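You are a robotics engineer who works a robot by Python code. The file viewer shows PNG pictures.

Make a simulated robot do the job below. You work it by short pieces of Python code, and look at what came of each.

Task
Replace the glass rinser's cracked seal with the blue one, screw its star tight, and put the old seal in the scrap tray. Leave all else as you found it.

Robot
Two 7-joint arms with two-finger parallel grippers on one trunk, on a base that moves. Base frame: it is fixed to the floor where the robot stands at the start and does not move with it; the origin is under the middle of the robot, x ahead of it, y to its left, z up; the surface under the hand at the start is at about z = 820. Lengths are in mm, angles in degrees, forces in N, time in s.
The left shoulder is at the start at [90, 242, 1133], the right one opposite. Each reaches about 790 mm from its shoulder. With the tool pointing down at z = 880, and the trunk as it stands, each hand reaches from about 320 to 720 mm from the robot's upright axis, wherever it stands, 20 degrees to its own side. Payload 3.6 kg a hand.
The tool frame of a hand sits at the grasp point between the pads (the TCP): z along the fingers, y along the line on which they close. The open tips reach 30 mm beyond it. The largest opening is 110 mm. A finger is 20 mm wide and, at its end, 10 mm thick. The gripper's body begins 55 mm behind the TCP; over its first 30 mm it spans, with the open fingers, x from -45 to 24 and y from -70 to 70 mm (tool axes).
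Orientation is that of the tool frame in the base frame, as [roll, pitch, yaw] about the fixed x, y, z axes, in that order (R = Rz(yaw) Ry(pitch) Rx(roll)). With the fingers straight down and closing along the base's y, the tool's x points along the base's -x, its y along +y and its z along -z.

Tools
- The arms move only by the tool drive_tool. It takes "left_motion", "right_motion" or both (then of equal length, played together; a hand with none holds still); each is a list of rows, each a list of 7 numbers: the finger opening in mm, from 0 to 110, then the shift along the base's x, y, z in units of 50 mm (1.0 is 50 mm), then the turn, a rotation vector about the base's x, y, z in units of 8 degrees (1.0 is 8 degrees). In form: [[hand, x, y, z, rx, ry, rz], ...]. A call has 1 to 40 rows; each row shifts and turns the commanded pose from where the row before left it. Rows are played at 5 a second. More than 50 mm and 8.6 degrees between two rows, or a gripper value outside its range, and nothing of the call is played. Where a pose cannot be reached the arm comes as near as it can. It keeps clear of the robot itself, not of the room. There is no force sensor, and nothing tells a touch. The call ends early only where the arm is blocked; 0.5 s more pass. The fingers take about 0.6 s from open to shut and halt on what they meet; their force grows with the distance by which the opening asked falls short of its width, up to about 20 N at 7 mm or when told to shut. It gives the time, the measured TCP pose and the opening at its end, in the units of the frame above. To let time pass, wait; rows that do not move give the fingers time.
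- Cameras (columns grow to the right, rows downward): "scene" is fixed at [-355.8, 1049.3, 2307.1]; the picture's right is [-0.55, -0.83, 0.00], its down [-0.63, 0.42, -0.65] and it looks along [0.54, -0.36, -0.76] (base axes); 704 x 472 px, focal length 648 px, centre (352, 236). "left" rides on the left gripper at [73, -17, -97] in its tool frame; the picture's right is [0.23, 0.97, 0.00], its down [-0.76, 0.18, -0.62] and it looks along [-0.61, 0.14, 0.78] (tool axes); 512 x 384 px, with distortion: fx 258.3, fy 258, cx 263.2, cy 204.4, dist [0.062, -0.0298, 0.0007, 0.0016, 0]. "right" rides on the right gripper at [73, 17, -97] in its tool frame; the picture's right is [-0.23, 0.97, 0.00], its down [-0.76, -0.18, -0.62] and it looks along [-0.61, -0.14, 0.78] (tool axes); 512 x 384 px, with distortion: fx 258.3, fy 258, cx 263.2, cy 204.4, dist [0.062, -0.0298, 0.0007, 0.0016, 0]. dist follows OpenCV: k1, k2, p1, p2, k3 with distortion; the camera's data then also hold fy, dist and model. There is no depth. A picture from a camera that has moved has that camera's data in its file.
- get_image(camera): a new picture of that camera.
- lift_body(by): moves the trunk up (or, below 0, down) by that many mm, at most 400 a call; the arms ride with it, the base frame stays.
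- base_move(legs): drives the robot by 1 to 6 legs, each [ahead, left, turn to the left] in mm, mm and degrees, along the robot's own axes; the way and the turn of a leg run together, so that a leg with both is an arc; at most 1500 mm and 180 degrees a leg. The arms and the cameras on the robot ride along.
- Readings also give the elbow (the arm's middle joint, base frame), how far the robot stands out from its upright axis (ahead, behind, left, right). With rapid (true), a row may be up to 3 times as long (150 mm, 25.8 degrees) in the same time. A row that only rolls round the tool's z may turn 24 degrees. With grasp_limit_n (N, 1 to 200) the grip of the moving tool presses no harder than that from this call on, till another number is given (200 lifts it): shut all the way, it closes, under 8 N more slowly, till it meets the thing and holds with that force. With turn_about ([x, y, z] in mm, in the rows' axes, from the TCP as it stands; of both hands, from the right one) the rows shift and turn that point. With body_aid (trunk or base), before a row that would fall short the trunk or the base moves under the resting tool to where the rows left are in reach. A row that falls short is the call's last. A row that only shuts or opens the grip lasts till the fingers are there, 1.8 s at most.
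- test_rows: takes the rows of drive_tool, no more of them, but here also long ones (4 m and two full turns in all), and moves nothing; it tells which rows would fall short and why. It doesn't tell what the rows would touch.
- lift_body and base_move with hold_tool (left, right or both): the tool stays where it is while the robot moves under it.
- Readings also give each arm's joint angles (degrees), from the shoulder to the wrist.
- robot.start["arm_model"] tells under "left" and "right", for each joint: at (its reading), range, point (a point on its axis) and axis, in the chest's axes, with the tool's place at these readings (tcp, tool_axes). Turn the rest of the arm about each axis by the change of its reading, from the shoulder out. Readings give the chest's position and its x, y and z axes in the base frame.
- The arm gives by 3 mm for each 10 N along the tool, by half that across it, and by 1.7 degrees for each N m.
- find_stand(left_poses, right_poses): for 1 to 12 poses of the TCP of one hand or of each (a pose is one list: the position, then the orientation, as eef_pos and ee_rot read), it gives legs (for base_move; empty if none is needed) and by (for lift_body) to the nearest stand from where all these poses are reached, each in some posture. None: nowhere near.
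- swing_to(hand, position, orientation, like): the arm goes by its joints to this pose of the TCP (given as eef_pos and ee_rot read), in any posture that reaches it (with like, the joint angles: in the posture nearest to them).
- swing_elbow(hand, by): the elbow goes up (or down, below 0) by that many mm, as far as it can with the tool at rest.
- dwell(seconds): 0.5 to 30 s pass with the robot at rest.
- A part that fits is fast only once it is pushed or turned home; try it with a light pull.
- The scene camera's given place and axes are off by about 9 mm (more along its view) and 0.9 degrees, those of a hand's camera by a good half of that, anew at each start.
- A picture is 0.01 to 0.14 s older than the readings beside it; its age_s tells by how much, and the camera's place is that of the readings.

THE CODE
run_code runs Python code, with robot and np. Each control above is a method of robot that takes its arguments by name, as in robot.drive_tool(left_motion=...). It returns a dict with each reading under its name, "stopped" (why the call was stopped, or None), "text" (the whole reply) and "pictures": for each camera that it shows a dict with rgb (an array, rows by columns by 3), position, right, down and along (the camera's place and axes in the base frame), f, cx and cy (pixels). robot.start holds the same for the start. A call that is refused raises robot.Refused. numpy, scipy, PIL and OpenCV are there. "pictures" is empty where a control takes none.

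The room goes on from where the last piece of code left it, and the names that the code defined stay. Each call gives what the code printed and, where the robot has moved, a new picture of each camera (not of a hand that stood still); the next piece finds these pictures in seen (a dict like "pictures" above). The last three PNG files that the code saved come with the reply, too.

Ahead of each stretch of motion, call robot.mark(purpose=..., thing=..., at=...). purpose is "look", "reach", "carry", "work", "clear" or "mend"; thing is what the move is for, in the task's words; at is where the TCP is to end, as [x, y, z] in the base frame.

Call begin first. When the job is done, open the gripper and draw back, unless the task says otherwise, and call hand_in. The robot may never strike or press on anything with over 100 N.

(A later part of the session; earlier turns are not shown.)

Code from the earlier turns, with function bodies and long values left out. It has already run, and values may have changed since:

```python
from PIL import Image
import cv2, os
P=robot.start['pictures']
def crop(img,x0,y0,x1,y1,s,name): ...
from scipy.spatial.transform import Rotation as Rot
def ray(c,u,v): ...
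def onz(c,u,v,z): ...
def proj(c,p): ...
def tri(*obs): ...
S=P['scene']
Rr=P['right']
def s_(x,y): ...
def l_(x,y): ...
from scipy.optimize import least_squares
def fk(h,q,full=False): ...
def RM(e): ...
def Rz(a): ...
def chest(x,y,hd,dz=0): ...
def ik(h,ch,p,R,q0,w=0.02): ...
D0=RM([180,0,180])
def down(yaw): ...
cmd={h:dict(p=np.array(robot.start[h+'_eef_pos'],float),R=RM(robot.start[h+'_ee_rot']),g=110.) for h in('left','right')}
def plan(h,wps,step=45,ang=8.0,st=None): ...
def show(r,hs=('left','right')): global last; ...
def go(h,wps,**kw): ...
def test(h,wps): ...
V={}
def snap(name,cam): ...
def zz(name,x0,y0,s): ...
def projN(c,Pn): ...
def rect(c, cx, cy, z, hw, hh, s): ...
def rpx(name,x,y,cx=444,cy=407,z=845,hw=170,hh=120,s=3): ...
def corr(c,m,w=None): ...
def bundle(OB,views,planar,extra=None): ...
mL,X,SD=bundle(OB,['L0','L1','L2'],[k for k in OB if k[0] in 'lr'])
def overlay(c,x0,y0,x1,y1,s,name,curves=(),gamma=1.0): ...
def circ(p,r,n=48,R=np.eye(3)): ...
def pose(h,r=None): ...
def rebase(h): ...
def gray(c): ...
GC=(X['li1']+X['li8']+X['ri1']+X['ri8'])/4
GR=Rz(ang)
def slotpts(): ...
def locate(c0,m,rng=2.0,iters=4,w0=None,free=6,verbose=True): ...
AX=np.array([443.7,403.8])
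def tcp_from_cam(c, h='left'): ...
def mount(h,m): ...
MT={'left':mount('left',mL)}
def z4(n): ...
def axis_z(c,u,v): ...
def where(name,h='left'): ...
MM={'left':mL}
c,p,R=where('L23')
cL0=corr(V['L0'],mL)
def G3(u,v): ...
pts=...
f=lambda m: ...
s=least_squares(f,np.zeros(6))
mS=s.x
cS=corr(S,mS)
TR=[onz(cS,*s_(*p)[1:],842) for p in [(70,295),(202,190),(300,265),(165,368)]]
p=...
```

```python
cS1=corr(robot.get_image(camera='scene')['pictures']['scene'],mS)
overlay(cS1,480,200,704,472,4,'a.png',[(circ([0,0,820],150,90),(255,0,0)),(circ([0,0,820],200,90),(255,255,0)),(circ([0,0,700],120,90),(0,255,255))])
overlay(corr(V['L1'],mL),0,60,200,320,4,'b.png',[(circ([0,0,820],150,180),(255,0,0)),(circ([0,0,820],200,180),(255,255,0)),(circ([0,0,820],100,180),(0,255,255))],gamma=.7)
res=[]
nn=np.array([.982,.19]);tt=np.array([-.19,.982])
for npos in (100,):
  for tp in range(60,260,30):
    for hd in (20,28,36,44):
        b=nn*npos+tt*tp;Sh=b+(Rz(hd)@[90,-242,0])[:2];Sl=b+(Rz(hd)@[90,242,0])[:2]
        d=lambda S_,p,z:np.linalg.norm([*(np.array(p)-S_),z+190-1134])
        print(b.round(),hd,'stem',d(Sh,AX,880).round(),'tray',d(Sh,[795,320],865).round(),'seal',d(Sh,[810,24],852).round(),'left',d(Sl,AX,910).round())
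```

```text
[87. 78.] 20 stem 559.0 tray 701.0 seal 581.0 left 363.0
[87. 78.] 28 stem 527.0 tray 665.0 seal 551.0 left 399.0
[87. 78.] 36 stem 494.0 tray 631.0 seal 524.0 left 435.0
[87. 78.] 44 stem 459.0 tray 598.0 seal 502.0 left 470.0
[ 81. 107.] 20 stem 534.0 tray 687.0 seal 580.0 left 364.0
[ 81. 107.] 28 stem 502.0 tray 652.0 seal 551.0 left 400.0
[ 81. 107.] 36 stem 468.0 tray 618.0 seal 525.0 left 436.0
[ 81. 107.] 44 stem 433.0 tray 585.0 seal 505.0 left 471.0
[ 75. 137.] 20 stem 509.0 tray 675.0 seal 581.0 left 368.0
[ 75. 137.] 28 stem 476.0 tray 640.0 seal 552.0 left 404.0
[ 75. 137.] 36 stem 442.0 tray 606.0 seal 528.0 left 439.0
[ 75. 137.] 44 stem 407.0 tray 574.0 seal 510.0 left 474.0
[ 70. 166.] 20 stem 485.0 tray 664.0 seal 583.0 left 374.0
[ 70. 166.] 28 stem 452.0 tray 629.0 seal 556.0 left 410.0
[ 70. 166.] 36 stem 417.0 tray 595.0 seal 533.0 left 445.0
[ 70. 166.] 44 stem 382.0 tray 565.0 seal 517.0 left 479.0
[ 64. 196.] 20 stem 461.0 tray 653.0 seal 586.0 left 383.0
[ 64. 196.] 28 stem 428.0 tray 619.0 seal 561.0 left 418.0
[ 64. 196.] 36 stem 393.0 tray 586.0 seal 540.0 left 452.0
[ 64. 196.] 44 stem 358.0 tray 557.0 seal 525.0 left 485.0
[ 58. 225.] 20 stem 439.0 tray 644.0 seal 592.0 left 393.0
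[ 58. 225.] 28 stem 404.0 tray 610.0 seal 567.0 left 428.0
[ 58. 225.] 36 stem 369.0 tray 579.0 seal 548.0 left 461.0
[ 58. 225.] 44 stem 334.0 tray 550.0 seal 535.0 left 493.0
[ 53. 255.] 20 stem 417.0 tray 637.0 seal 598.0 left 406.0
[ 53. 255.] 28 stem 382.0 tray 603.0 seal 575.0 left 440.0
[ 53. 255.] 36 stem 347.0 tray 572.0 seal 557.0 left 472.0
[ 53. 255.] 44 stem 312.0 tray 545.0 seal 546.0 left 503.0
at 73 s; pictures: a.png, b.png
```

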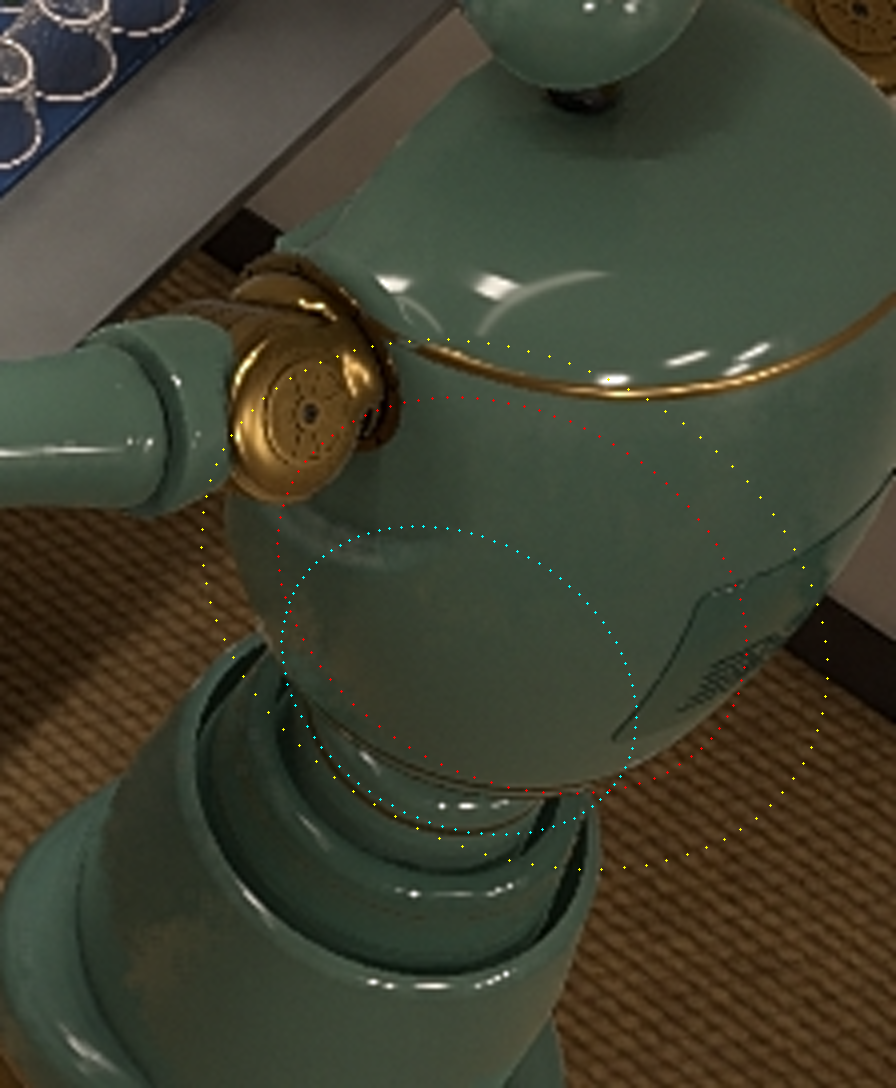

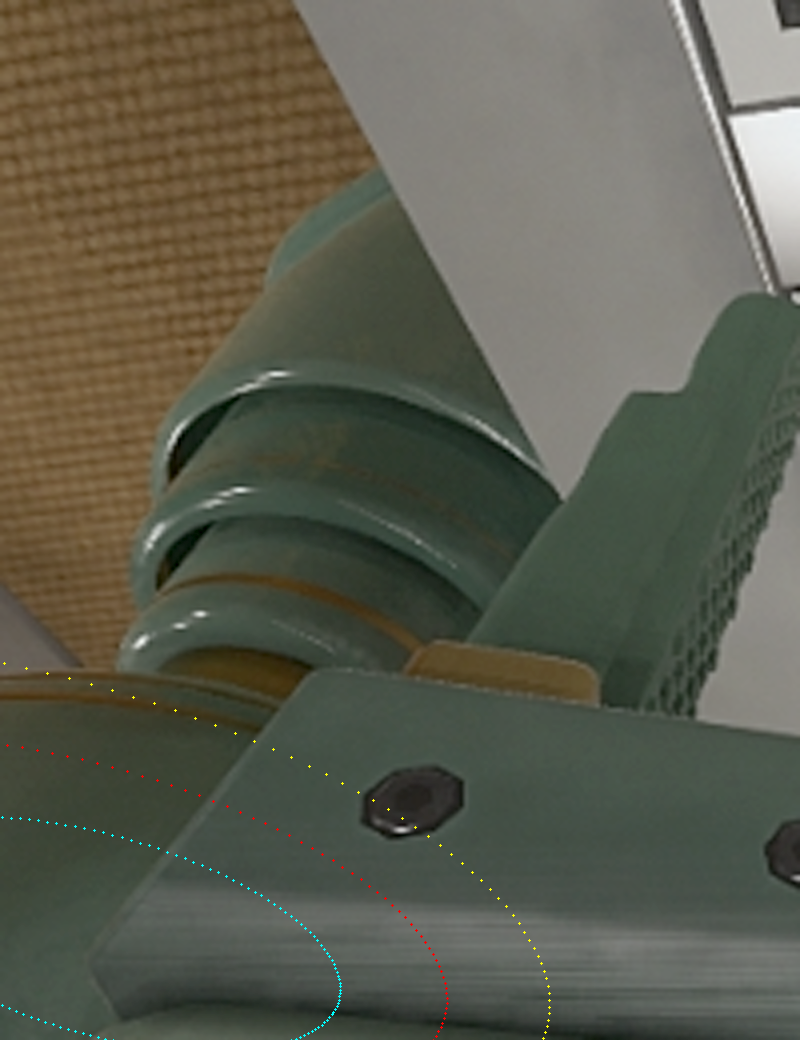

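```python
robot.mark(purpose='reach',thing='the cracked seal',at=[444,404,885])
th=36.;v=(Rz(-th/2)@[58,180,0])/np.sinc(np.radians(th/2)/np.pi)
r=robot.base_move(legs=[[float(v[0]),float(v[1]),th]])
print(r['text'])
for h in('left','right'):
    p,R=pose(h,r);yaw=np.degrees(np.arctan2(*(R@D0.T)[1::-1,0]));cmd[h]['p']=p;cmd[h]['R']=down(yaw);print(h,yaw)
last=r
```

```text
time_s: 75.1
left_eef_pos: [176.7, 769.9, 959.6]
left_ee_rot: [-179.8, 0.3, 115.0]
left_finger_gap: 28.5
left_joint angles: [-27.9, 108.2, 37.5, 111.9, 131.3, -97.5, -39.2]
left_elbow: [-104.7, 721.8, 1188.8]
right_eef_pos: [439.1, 465.2, 1038.7]
right_ee_rot: [-179.8, -0.1, -143.8]
right_finger_gap: 109.9
right_joint angles: [120.3, 11.3, -91.6, 90.4, -108.9, 112.1, -137.5]
right_elbow: [537.9, 192.1, 1211.6]
trunk travel left (down, up): [-234.0, 529.0]
robot x, y, heading: [55.9, 182.5, 36.4]
stands out: [534.0, 284.0, 607.0, 329.0]
chest position: [120.5, 227.8, 1120.3]
chest axes: [[0.7877, 0.5777, -0.2141], [-0.5915, 0.8063, -0.0007], [0.1722, 0.1272, 0.9768]]
left -65.0
right 36.2
at 75 s; pictures: scene, right, left
```

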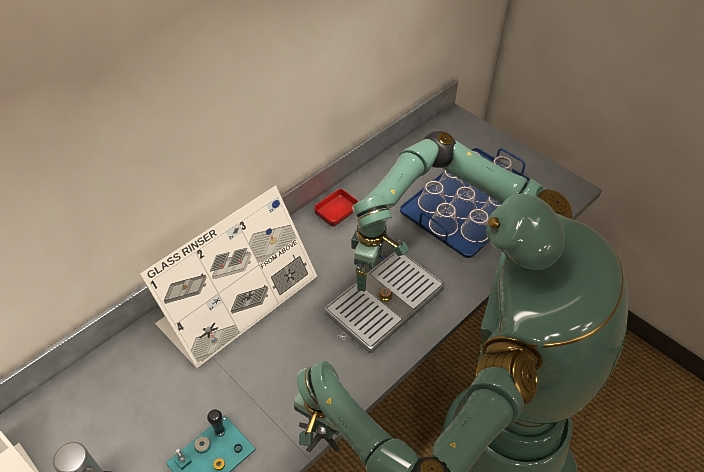

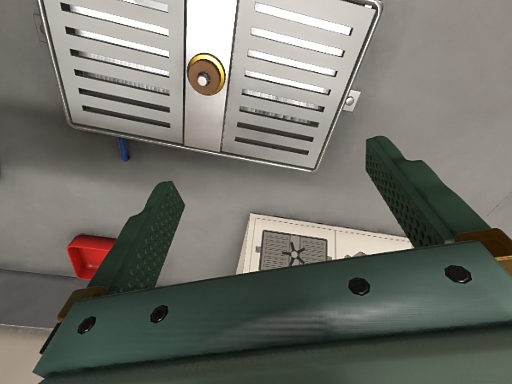

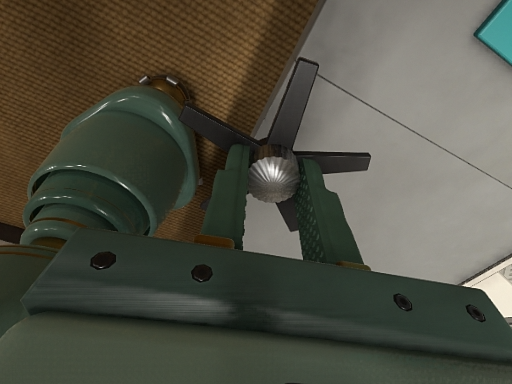

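```python
V['R0']=Rr;V['R1']=dict(seen['right'])
Image.fromarray(rect(V['R1'],444,407,844.2,170,120,3)).save('a.png')
overlay(V['R1'],176,45,236,105,15,'b.png',gamma=.8)
print(np.array([[ -(p[1]-407)*3+510,-(p[0]-444)*3+360] for p in [G3(62.9,128.8),G3(62.9,37.4),G3(62.9,-37.4),G3(62.9,-128.8)]]))
```

```text
[[104.9 247.2]
 [374.4 196.3]
 [594.9 154.7]
 [864.3 103.9]]
at 75 s; pictures: a.png, b.png
```

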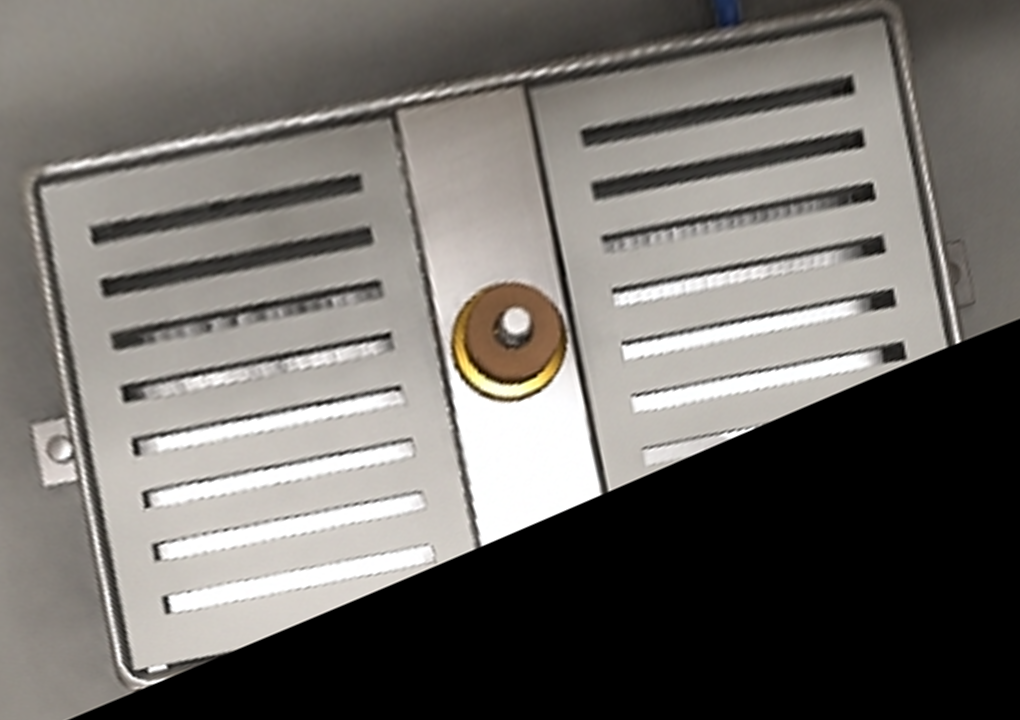

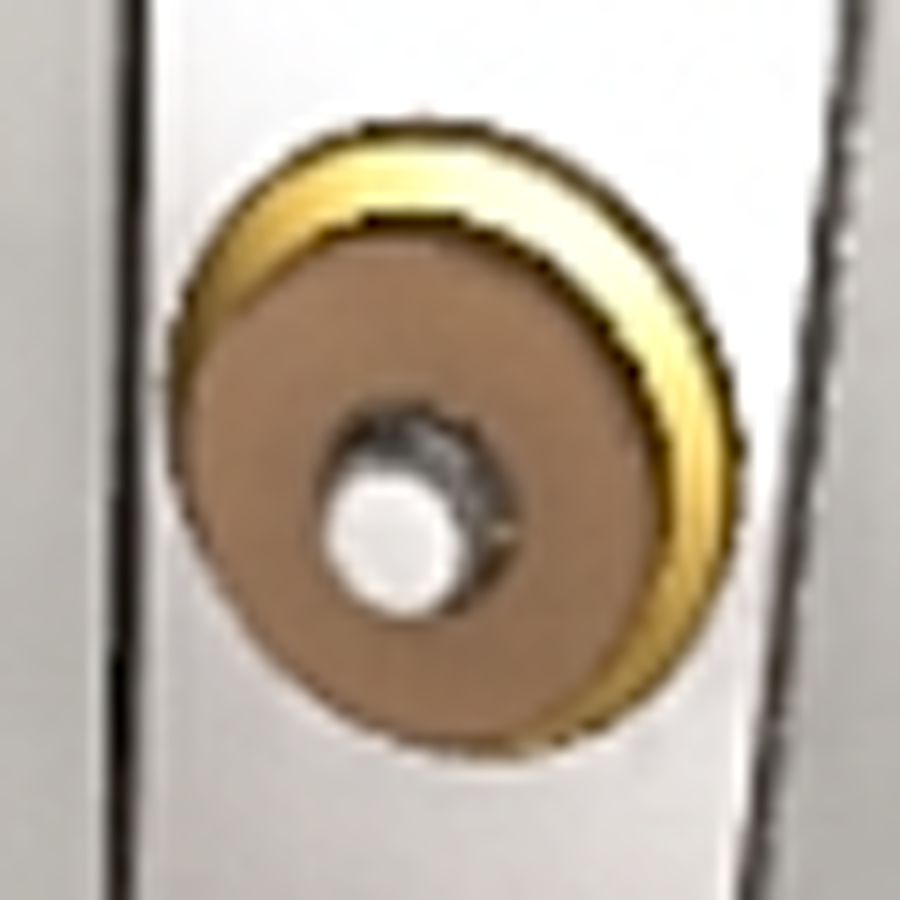

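```python
cp=[((62.9,128.8),(92,236)),((62.9,37.4),(361,182)),((62.9,-37.4),(582,137)),((62.9,-128.8),(853,84)),((-62.9,128.8),(165,605)),((-62.9,37.4),(434,553)),((-26.9,-37.4),(633,405)),((-26.9,-128.8),(905,351)),((9,128.8),(123,394)),((9,-128.8),(885,244))]
f=lambda m:np.r_[np.concatenate([(projN(corr(V['R1'],m),G3(*a))[0]-rpx('R1',*b,z=844.2))/0.5 for a,b in cp]),m[:3]/3,m[3:]/0.4]
s=least_squares(f,np.zeros(6));mR=s.x;print(mR.round(2).tolist(),s.fun.round(1))
cR1,w=locate(V['R1'],mR)
cL23,_=locate(V['L23'],mL)
b=zz('R1',176,45,15);a=zz('L23',170,30,5)
print('stud top',axis_z(cR1,*b(395,543)[1:]),'seal top',axis_z(cR1,*b(420,495)[1:]))
cur=[(circ([*AX,870],4.5,24),(255,0,0)),(circ([*AX,860],15.5),(0,255,0)),(circ([*AX,860],6,24),(0,255,0)),(circ([*AX,844.2],19),(0,255,255))]
overlay(cR1,176,45,236,105,15,'a.png',cur,gamma=.8)
overlay(cL23,235,80,295,145,14,'b.png',cur,gamma=.6)
```

```text
[-2.98, -3.53, -2.47, 0.25, 0.03, 0.47] [-0.2  0.7 -0.3  0.2 -0.2 -0.6 -0.4 -0.4  0.5 -0.5  0.2 -0.2 -0.9  0.6
  0.3  0.2 -0.1  0.1  0.6 -0.1 -1.  -1.2 -0.8  0.6  0.1  1.2]
n 243 med 0.09 w [-1.7, -0.97, -0.01, 0.19, -0.42, -0.01]
n 98 med 0.11 w [-1.27, 2.18, 0.64, -0.16, 0.09, 0.07]
stud top [443.7 403.8 871.7] seal top [443.6 403.5 860.8]
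at 75 s; pictures: a.png, b.png
```

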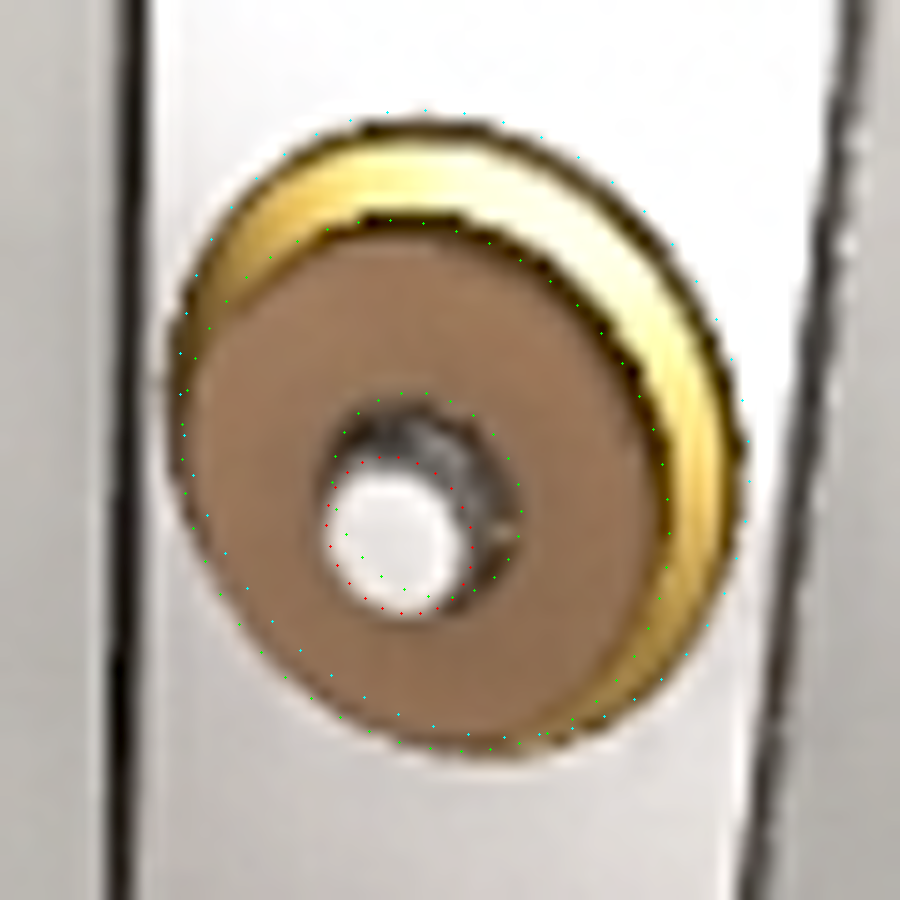

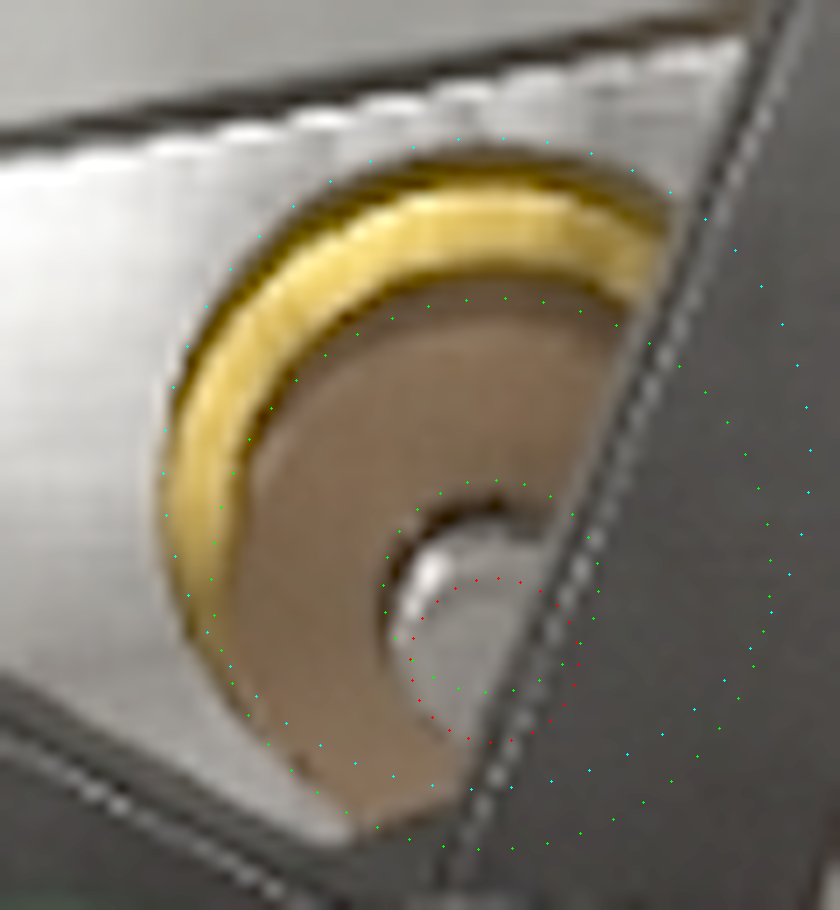

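```python
test('right',[dict(p=[*AX,920],R=down(36),g=48),dict(p=[*AX,884]),dict(p=[*AX,930]),dict(p=[790,320,915],R=down(36)),dict(p=[790,320,870]),dict(p=[790,320,915]),dict(p=[810,24,930]),dict(p=[810,24,851])])
r=go('right',[dict(p=[*AX,915],R=down(36),g=46,step=40)])
snap('R2','right');cR2,w=locate(V['R2'],mR)
cur=[(circ([*AX,871],4.3,24),(255,0,0)),(circ([*AX,861],15),(0,255,0)),(circ([*AX,861],5.8,24),(0,255,0)),(circ([*AX,853],15),(255,0,255)),(circ([*AX,844.2],19),(0,255,255))]
overlay(cR2,205,95,305,195,10,'a.png',cur,gamma=.8)
```

```text
25 right hand would fall short: row 13, 14, 18, 19, 20, 21, 22, 23 (row 13: joint 7 at its end (1 is at the shoulder); short by 39.0 mm and 0.0 degrees; another posture of the arm reaches the last pose; with body_aid the robot looks for a place from which the rows are in reach)
t 76.4 stopped None
right [442.0, 403.6, 916.5] [-180.0, 0.0, -143.7] gap 46.0 q [106.2, 22.1, -98.4, 108.6, -118.6, 98.9, -124.1] err [-1.7 -0.2  1.5] [-0.  -0.   0.3]
n 302 med 0.11 w [-2.72, 0.49, 1.79, 0.2, -0.25, -0.08]
at 76 s; pictures: scene, right, a.png
```

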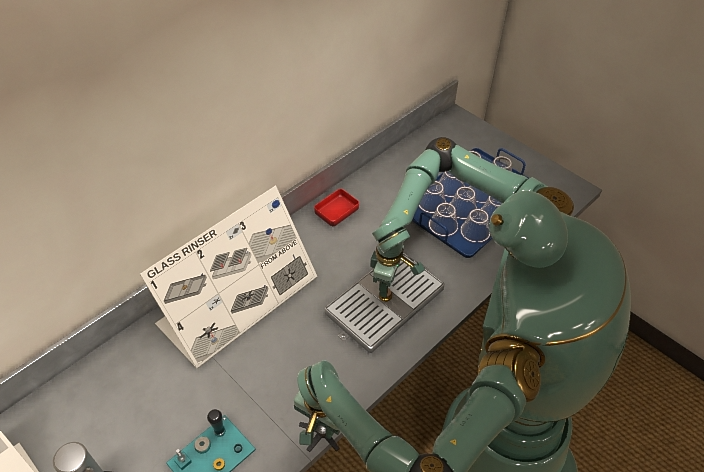

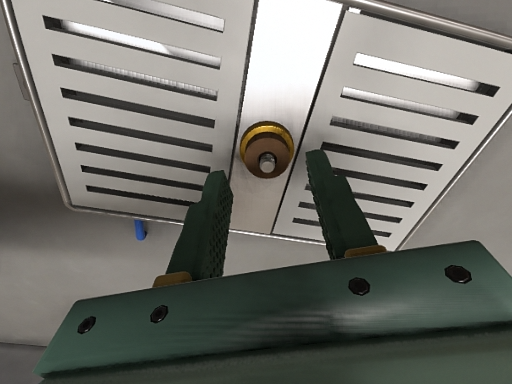

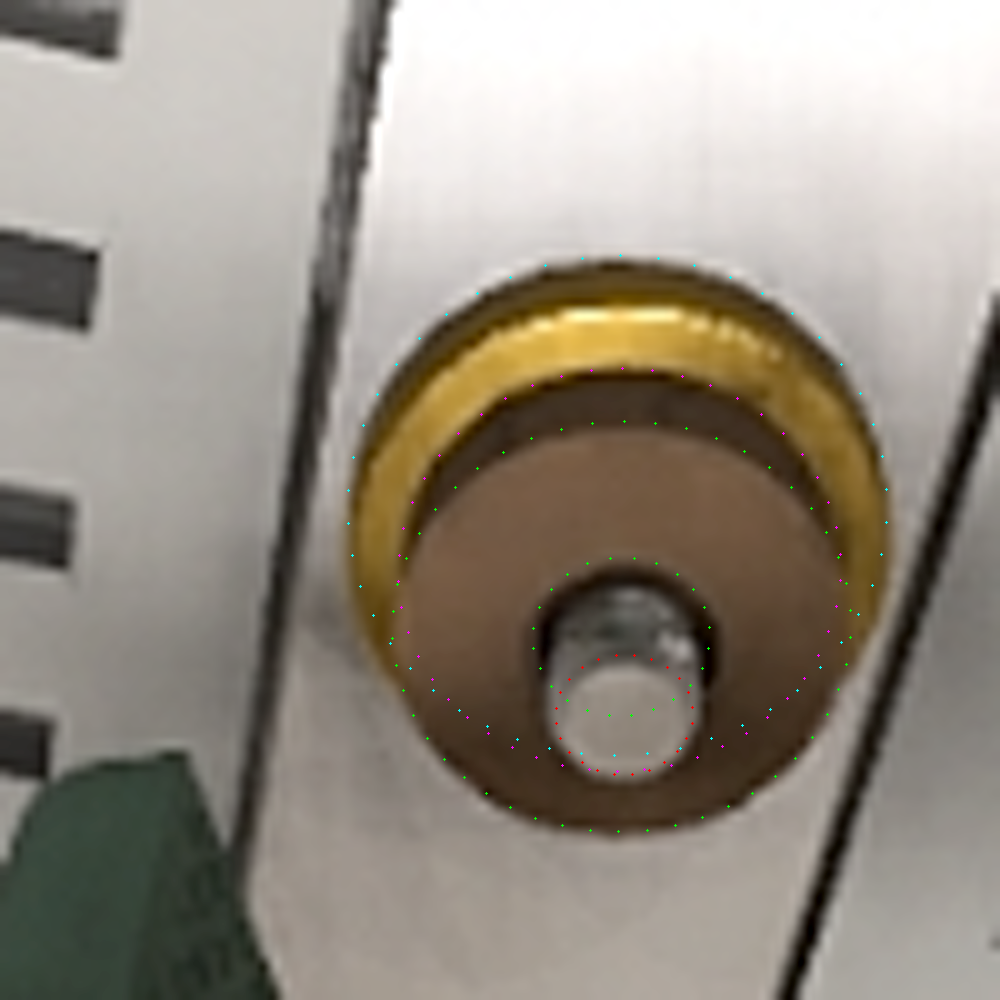

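```python
crop(V['R2']['rgb'],190,140,350,220,7,'a.png')
im=np.hstack([cv2.resize(V['R1']['rgb'][165:235,140:210],None,fx=7,fy=7,interpolation=cv2.INTER_CUBIC),cv2.resize(V['R1']['rgb'][120:190,345:415],None,fx=7,fy=7,interpolation=cv2.INTER_CUBIC)])
Image.fromarray((255*(im/255.)**.7).astype(np.uint8)).save('b.png')
```

```text
at 76 s; pictures: a.png, b.png
```

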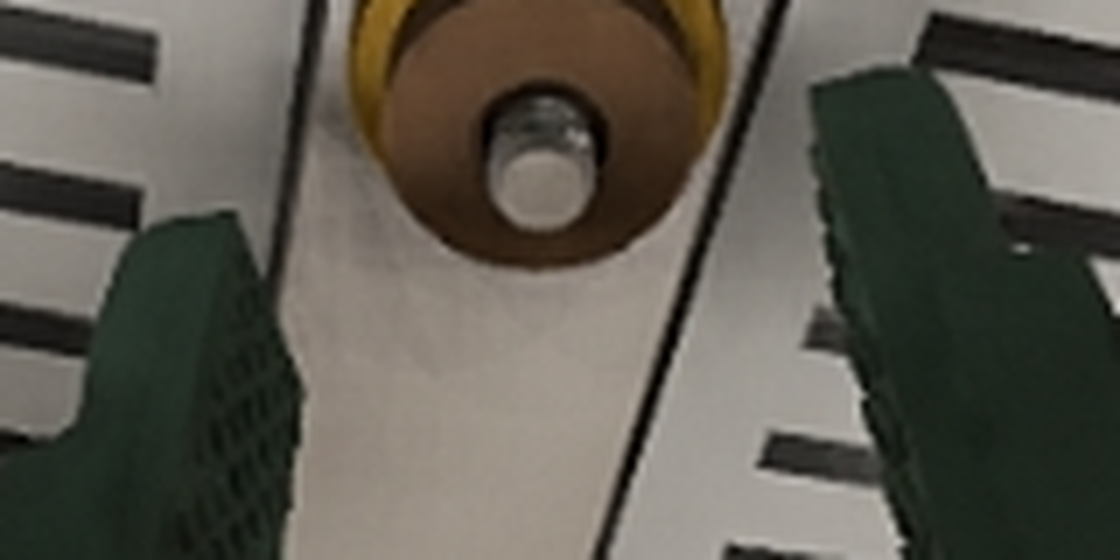

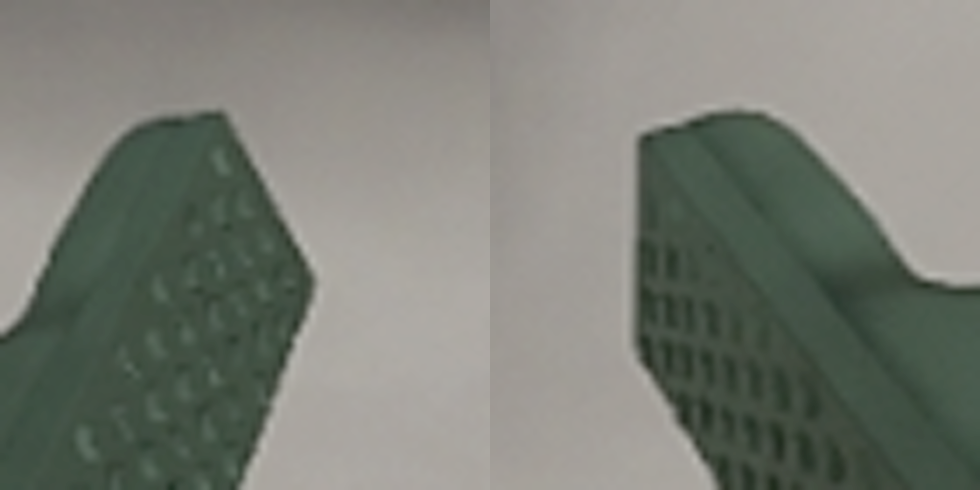

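```python
def camtool(h,m):
    s=1 if h=='left' else -1
    A=np.stack([[s*0.2288,0.9735,0],[-0.7618,s*0.179,-0.6226],[-0.6061,s*0.1424,0.7825]],1)
    c0=dict(P[h]);c0.update(position=np.array([73,-s*17.1,-97.]),right=A[:,0],down=A[:,1],along=A[:,2]);return corr(c0,m)
fo=[((1,-23.0),(190+235/7-.5,140+210/7-.5)),((-1,-23.0),(190+304/7-.5,140+388/7-.5)),((1,23.0),(190+809/7-.5,140+88/7-.5)),
((1,-55),(140+222/7-.5,165+110/7-.5)),((-1,-55),(140+317/7-.5,165+284/7-.5)),((1,55),(345+(637-490)/7-.5,120+137/7-.5)),((-1,55),(345+(634-490)/7-.5,120+352/7-.5))]
def camerr(ca,cb):
    Ra=np.stack([ca['right'],ca['down'],ca['along']],1);Rb=np.stack([cb['right'],cb['down'],cb['along']],1)
    return np.r_[(ca['position']+Ra[:,2]*120-cb['position']-Rb[:,2]*120),np.degrees(Rot.from_matrix(Ra@Rb.T).as_rotvec())]
def fitR(locs):
    def f(x):
        m=x[:6];ct=camtool('right',m)
        res=[np.concatenate([(projN(ct,[sx*x[6],y+np.sign(y)*x[7],30])[0]-uv)/0.4 for (sx,y),uv in fo]),m[:3]/3.5,m[3:]/0.4,[(x[6]-10)/.7,x[7]/.4],x[8:11]/1.0]
        for n,cl in locs: res.append((camerr(corr(V[n],m),cl)-np.r_[x[8:11],0,0,0])/[.8,.8,.8,.25,.25,.25])
        return np.concatenate(res)
    s=least_squares(f,np.r_[mR,10,0,0,0,0]);print(s.x.round(2).tolist(),s.fun.round(1));return s.x[:6]
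mR=fitR([('R1',cR1),('R2',cR2)]);MM['right']=mR;MT['right']=mount('right',mR)
for n in('R1','R2'):
    c,w=locate(V[n],mR);p,R=tcp_from_cam(c,'right');print(p,p+R@[0,0,30],Rot.from_matrix(R).as_euler('xyz',degrees=True))
```

```text
[-2.28, -3.65, -4.82, -0.12, 0.1, 0.24, 9.53, 0.42, 0.69, 0.45, 0.99] [ 0.1  0.1  0.6  1.3 -1.3  0.3 -0.   0.4 -0.  -0.4  0.4 -0.5  0.3 -0.8
 -0.7 -1.  -1.4 -0.3  0.3  0.6 -0.7  1.   0.7  0.5  1.  -0.4  1.1  1.5
 -0.5  0.2  0.9  0.9 -0.7 -0.7 -0.5 -0.5  1.2]
n 243 med 0.09 w [-0.55, -1.44, -2.19, 0.15, -0.08, -0.23]
[ 437.9  465.  1037. ] [ 437.9  465.  1007. ] [ 179.9    0.1 -143.9]
n 302 med 0.1 w [-1.47, 0.11, -0.41, 0.15, 0.1, -0.3]
[442.5 402.7 914. ] [442.5 402.8 884. ] [ 179.8    0.1 -144. ]
at 76 s; pictures: none, as the robot has not moved
```

```python
cmd['right']['p']=np.array([442.5,402.7,914.0])
r=go('right',[dict(p=[*AX,893],n=1),dict(p=[*AX,885.2],n=2)])
c,p,R=where('R3','right')
if np.linalg.norm(p[:2]-AX)<2 and 883.8<p[2]<887.5:
    r=go('right',[dict(g=0,gnow=True),dict()])
    c,p,R=where('R4','right')
overlay(c,205,115,325,235,8,'a.png',cur,gamma=.8)
```

```text
t 77.6 stopped None
right [444.8, 405.5, 886.9] [-180.0, -0.1, -143.7] gap 46.0 q [101.7, 21.2, -100.9, 106.3, -121.4, 95.3, -123.5] err [1.1 1.7 1.7] [-0.1  0.1  0.3]
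R3 seen tcp [444.1 404.7 885.8] tip [444.1 404.8 861.8] cmd [443.7 403.8 885.2]
t 78.8 stopped None
right [444.9, 405.4, 886.5] [-180.0, -0.1, -143.9] gap 28.5 q [101.7, 21.3, -101.0, 106.2, -121.3, 95.3, -123.5] err [1.2 1.6 1.3] [-0.1  0.1  0.1]
R4 seen tcp [444.2 404.5 885.5] tip [444.1 404.5 861.5] cmd [443.7 403.8 885.2]
at 79 s; pictures: scene, right, a.png
```

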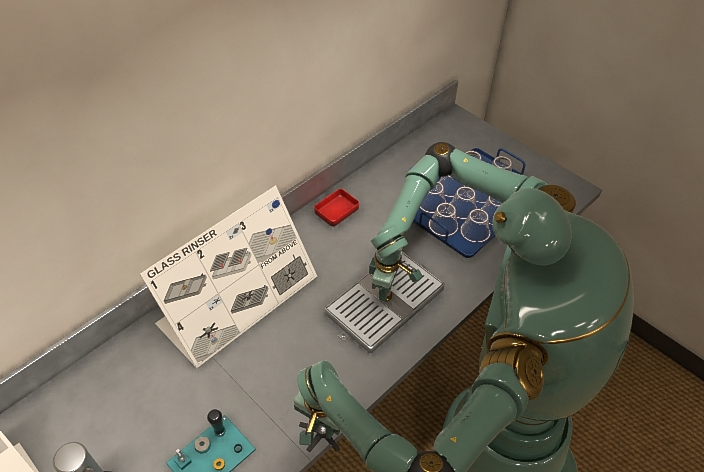

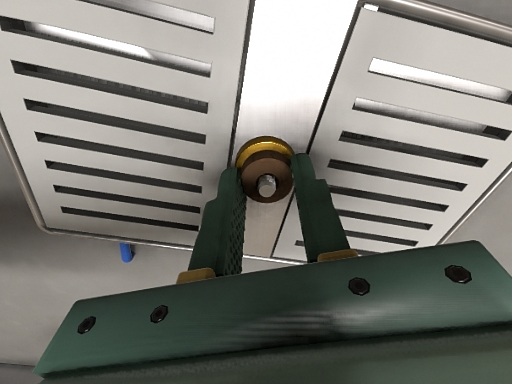

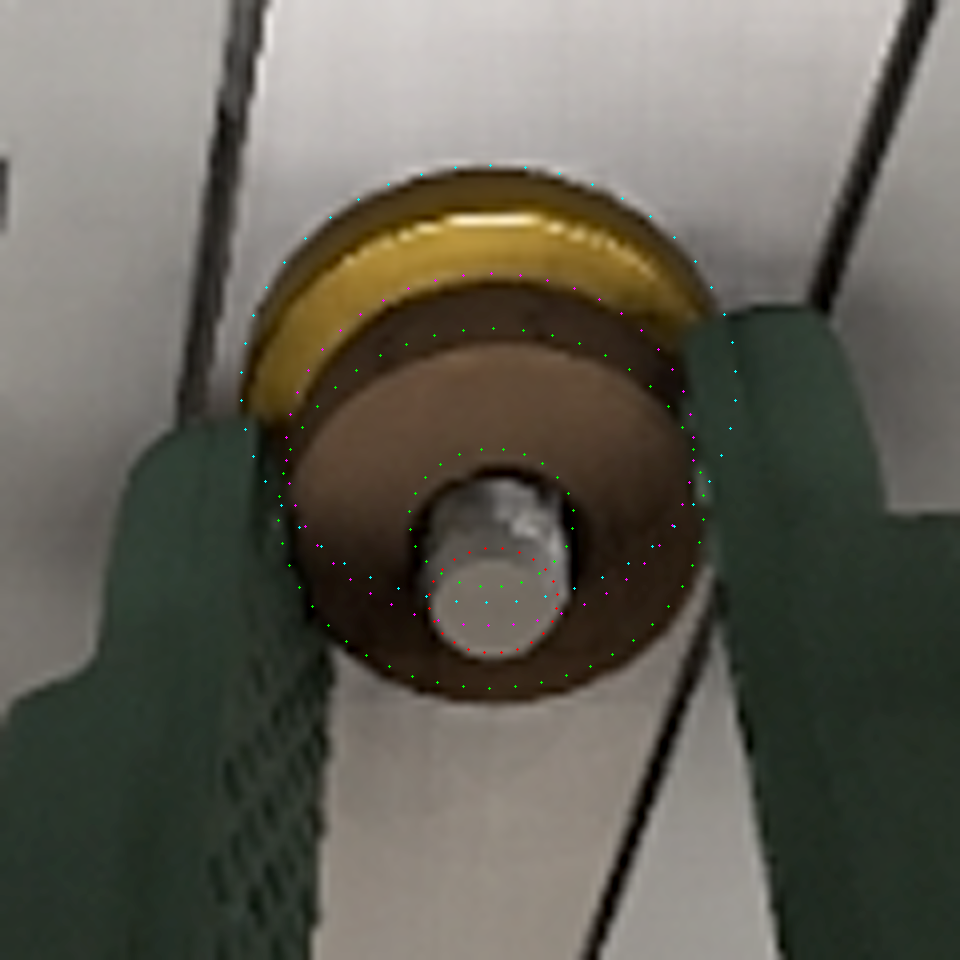

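```python
overlay(cR1,50,220,140,295,10,'a.png',[(np.array(TR),(0,255,0))])
print([onz(cR1,*p,842) for p in [(79.5,234.5),(67,247),(76,278)]])
def tilt(yaw,t,hd): # fingers lean by t toward heading hd
    ax=np.array([np.sin(np.radians(hd)),-np.cos(np.radians(hd)),0]);return Rot.from_rotvec(ax*np.radians(t)).as_matrix()@down(yaw)
print(tilt(0,15,28)[:,2]*100)
for yaw,t in [(0,0),(0,12),(-10,15),(10,15)]:
    test('right',[dict(p=[*AX,920]),dict(p=[790,322,905],R=tilt(yaw,t,20)),dict(p=[797,325,858]),dict(p=[790,322,905]),dict(p=[810,24,915],R=down(-20)),dict(p=[810,24,851])])
```

```text
[array([745.3, 281.9, 842. ]), array([783.7, 263.5, 842. ]), array([868.3, 275.3, 842. ])]
[ 22.9  12.2 -96.6]
22 every row is in reach
22 every row is in reach
22 every row is in reach
22 every row is in reach
at 79 s; pictures: scene, a.png
```

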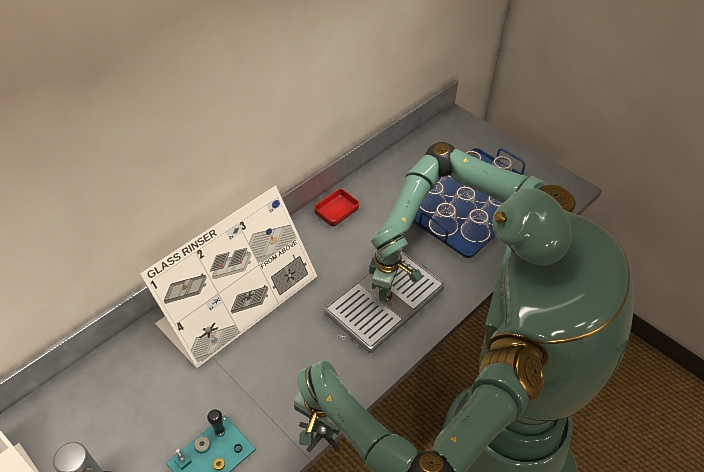

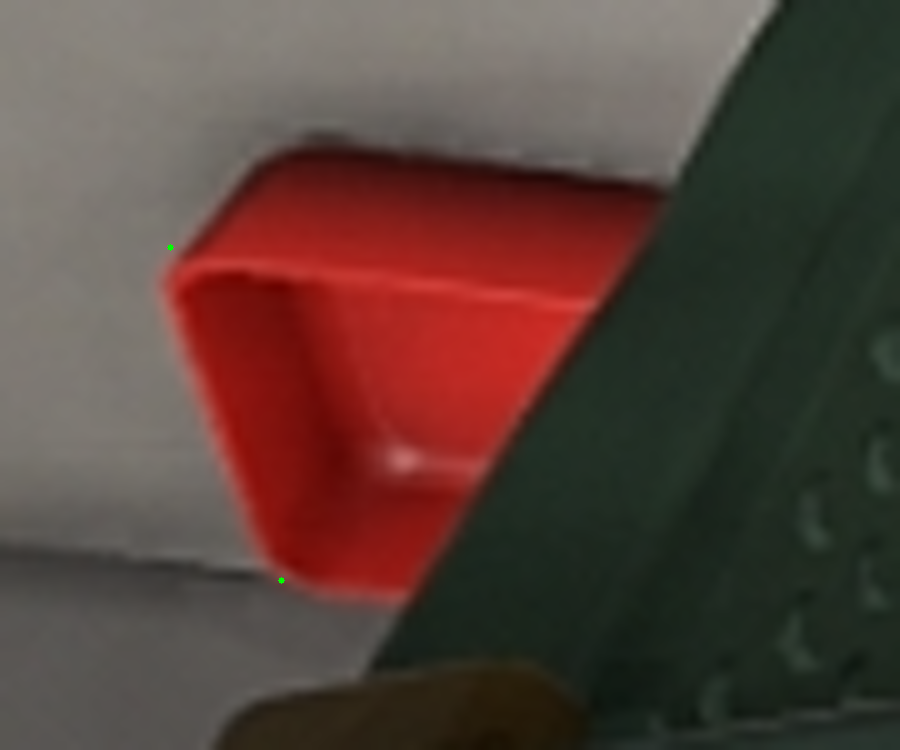

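```python
robot.mark(purpose='carry',thing='the old seal, to the scrap tray',at=[798,326,858])
wp=[dict(d=[0,0,12],n=2),dict(d=[0,0,26]),dict(p=[794,325,900],R=tilt(6,6,15))]
test('right',wp+[dict(p=[798,326,858])])
r=go('right',wp)
snap('R5','right');c=corr(V['R5'],mR)
overlay(c,150,40,400,260,4,'a.png',[(np.array(TR),(0,255,0))],gamma=.8)
```

```text
12 every row is in reach
t 82.1 stopped None
right [793.2, 325.5, 903.7] [179.0, 5.7, -174.1] gap 28.5 q [102.0, 28.4, -103.4, 45.5, -111.0, 91.4, -159.8] err [-0.8  0.5  3.7] [ 0.   0.2 -0. ]
at 82 s; pictures: scene, right, a.png
```

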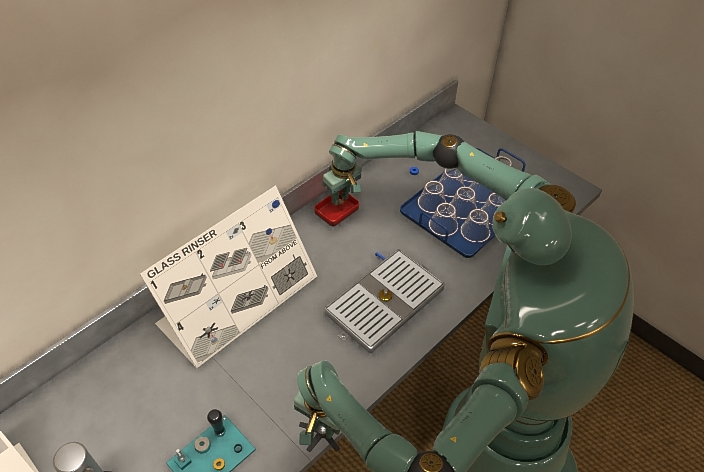

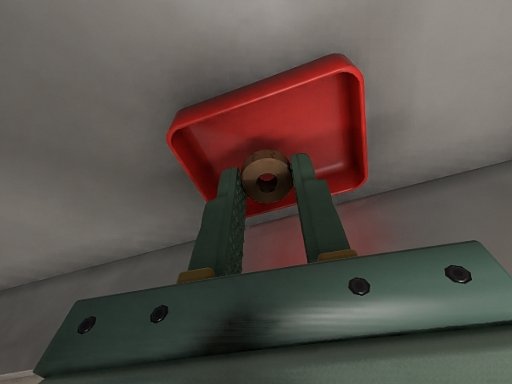

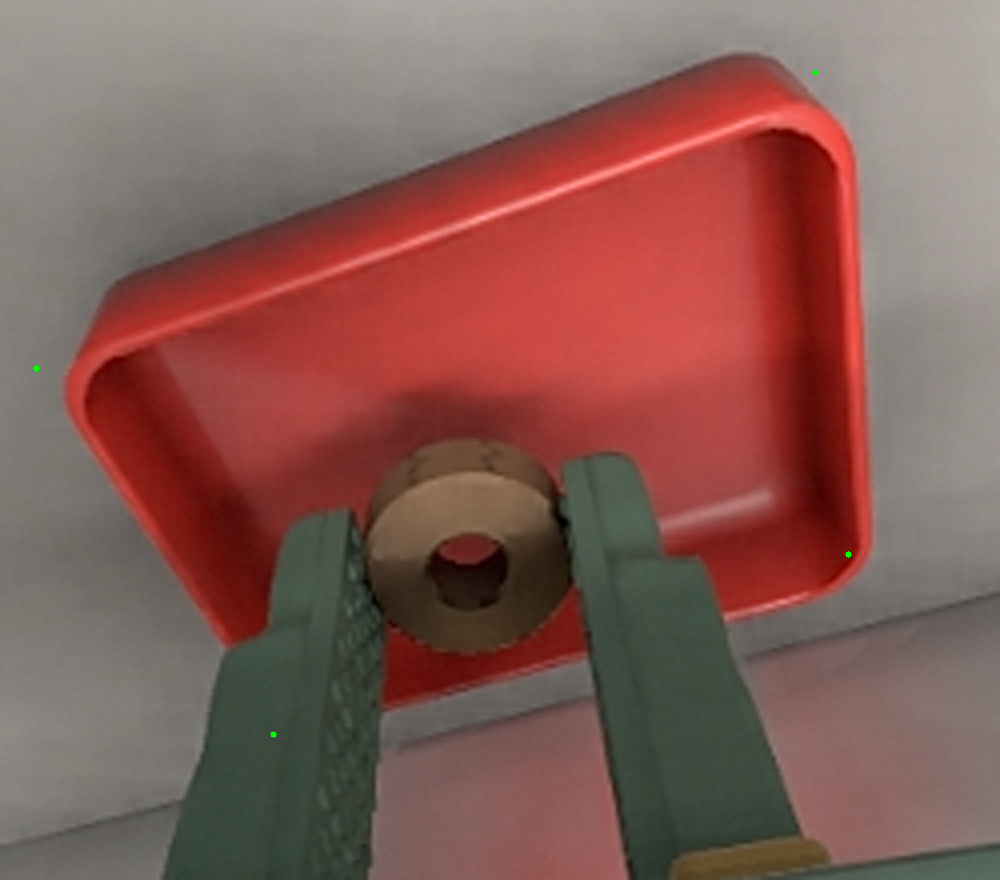

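```python
cR1,_=locate(V['R1'],mR,verbose=False)
print('card corner',tri((cL0,285,207),(cR1,250.5,212.5)))
t=zz('R5',150,40,4);cR5=corr(V['R5'],mR)
print('rim corner',tri((cR1,66.8,248),(cR5,*t(68,385)[1:])),'foot',tri((cR1,79,233.5),(cR5,*t(120,283)[1:])))
print([onz(cR5,*t(*p)[1:],846) for p in [(50,370),(852,85),(872,585)]])
r=go('right',[dict(d=[5,2,-35],n=1),dict(d=[1,0,-9.5],n=2)])
snap('R6','right');crop(V['R6']['rgb'],150,60,400,280,4,'a.png')
```

```text
card corner (array([640.2, 524.8, 794.1]), [0.6, 0.6])
rim corner (array([777.1, 268. , 848.4]), [1.2, 1.2]) foot (array([775.5, 270.2, 817. ]), [1.7, 1.7])
[array([775.5, 266.6, 846. ]), array([752.5, 382.9, 846. ]), array([839.8, 399.3, 846. ])]
t 83.2 stopped None
right [801.0, 327.3, 858.8] [179.0, 5.7, -174.1] gap 28.5 q [96.3, 24.2, -102.3, 36.4, -109.5, 86.8, -162.6] err [1.  0.3 3.3] [ 0.   0.2 -0. ]
at 83 s; pictures: scene, right, a.png
```

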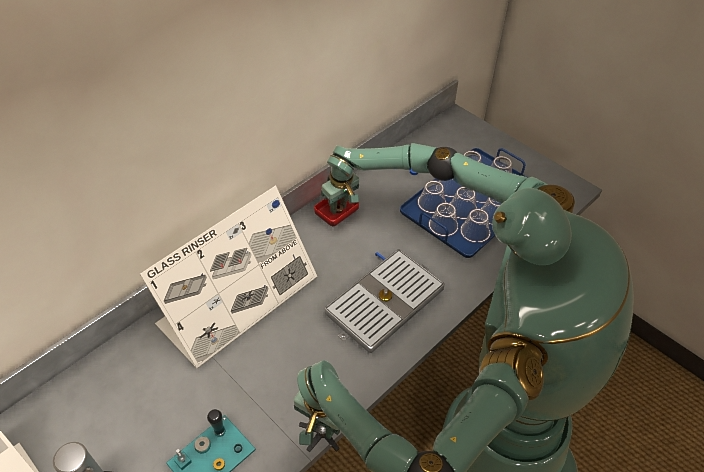

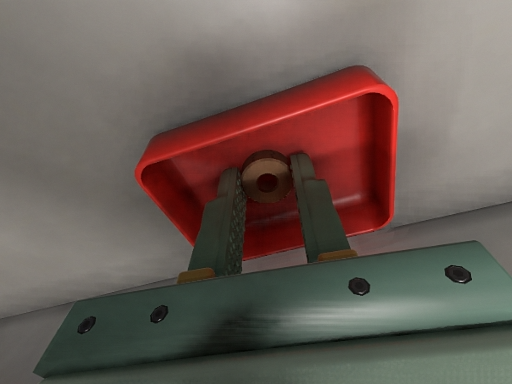

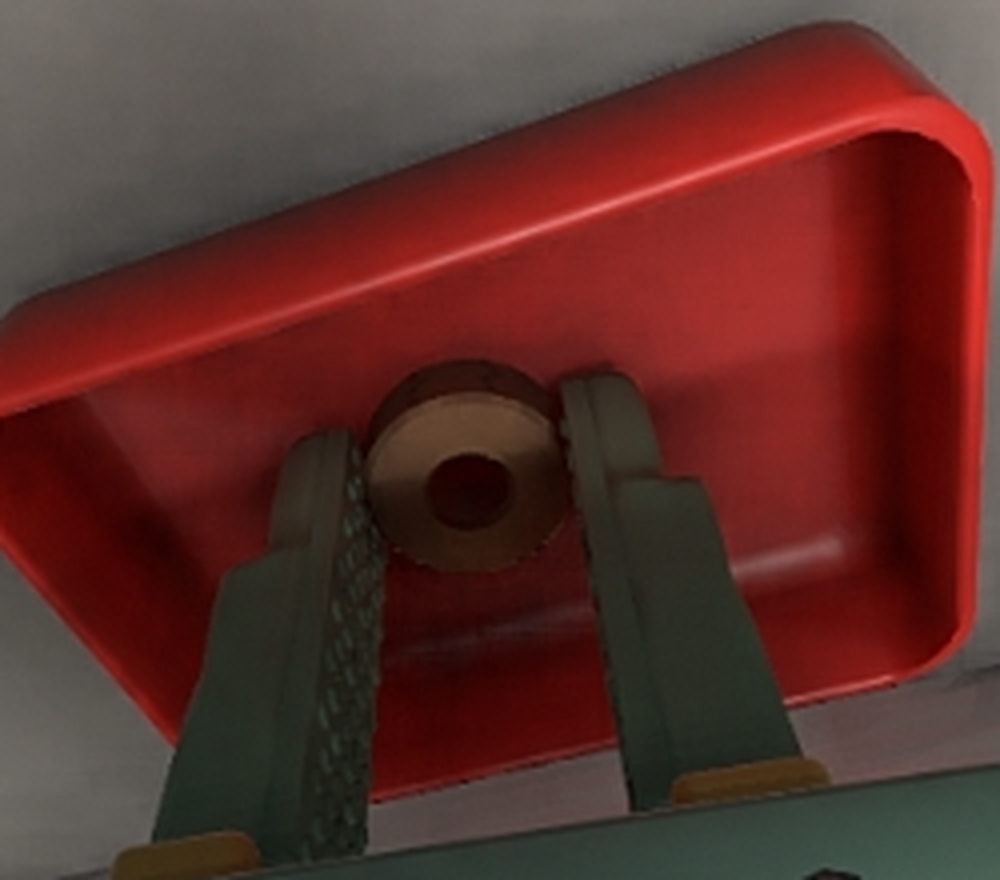

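```python
robot.mark(purpose='clear',thing='the old seal in the scrap tray',at=[795,320,910])
r=go('right',[dict(d=[0,0,-1.5],g=48,gnow=True),dict(),dict(d=[-5,-2,50],n=2)])
snap('R7','right');crop(V['R7']['rgb'],150,30,400,250,4,'a.png')
robot.mark(purpose='reach',thing='the blue seal',at=[810,24,851])
wp=[dict(p=[808,24,900],R=down(-25))]
test('right',wp+[dict(p=[810,24,851])])
r=go('right',wp)
snap('R8','right');c=corr(V['R8'],mR)
overlay(c,200,70,330,200,8,'b.png',[(circ([810,24,829],15),(0,255,0))],gamma=.8)
```

```text
t 84.3 stopped None
right [794.9, 324.7, 905.3] [179.0, 5.7, -174.0] gap 47.7 q [102.3, 28.0, -103.8, 44.5, -110.5, 91.6, -160.7] err [-0.1 -0.3  1.3] [0.  0.2 0.1]
9 every row is in reach
t 86.2 stopped None
right [809.6, 23.4, 903.8] [-180.0, -0.2, 154.9] gap 47.7 q [105.7, 68.6, -104.6, 65.0, -113.6, 97.5, -152.6] err [ 1.6 -0.6  3.8] [ 0.1  0.2 -0.1]
at 86 s; pictures: scene, right, a.png, b.png
```

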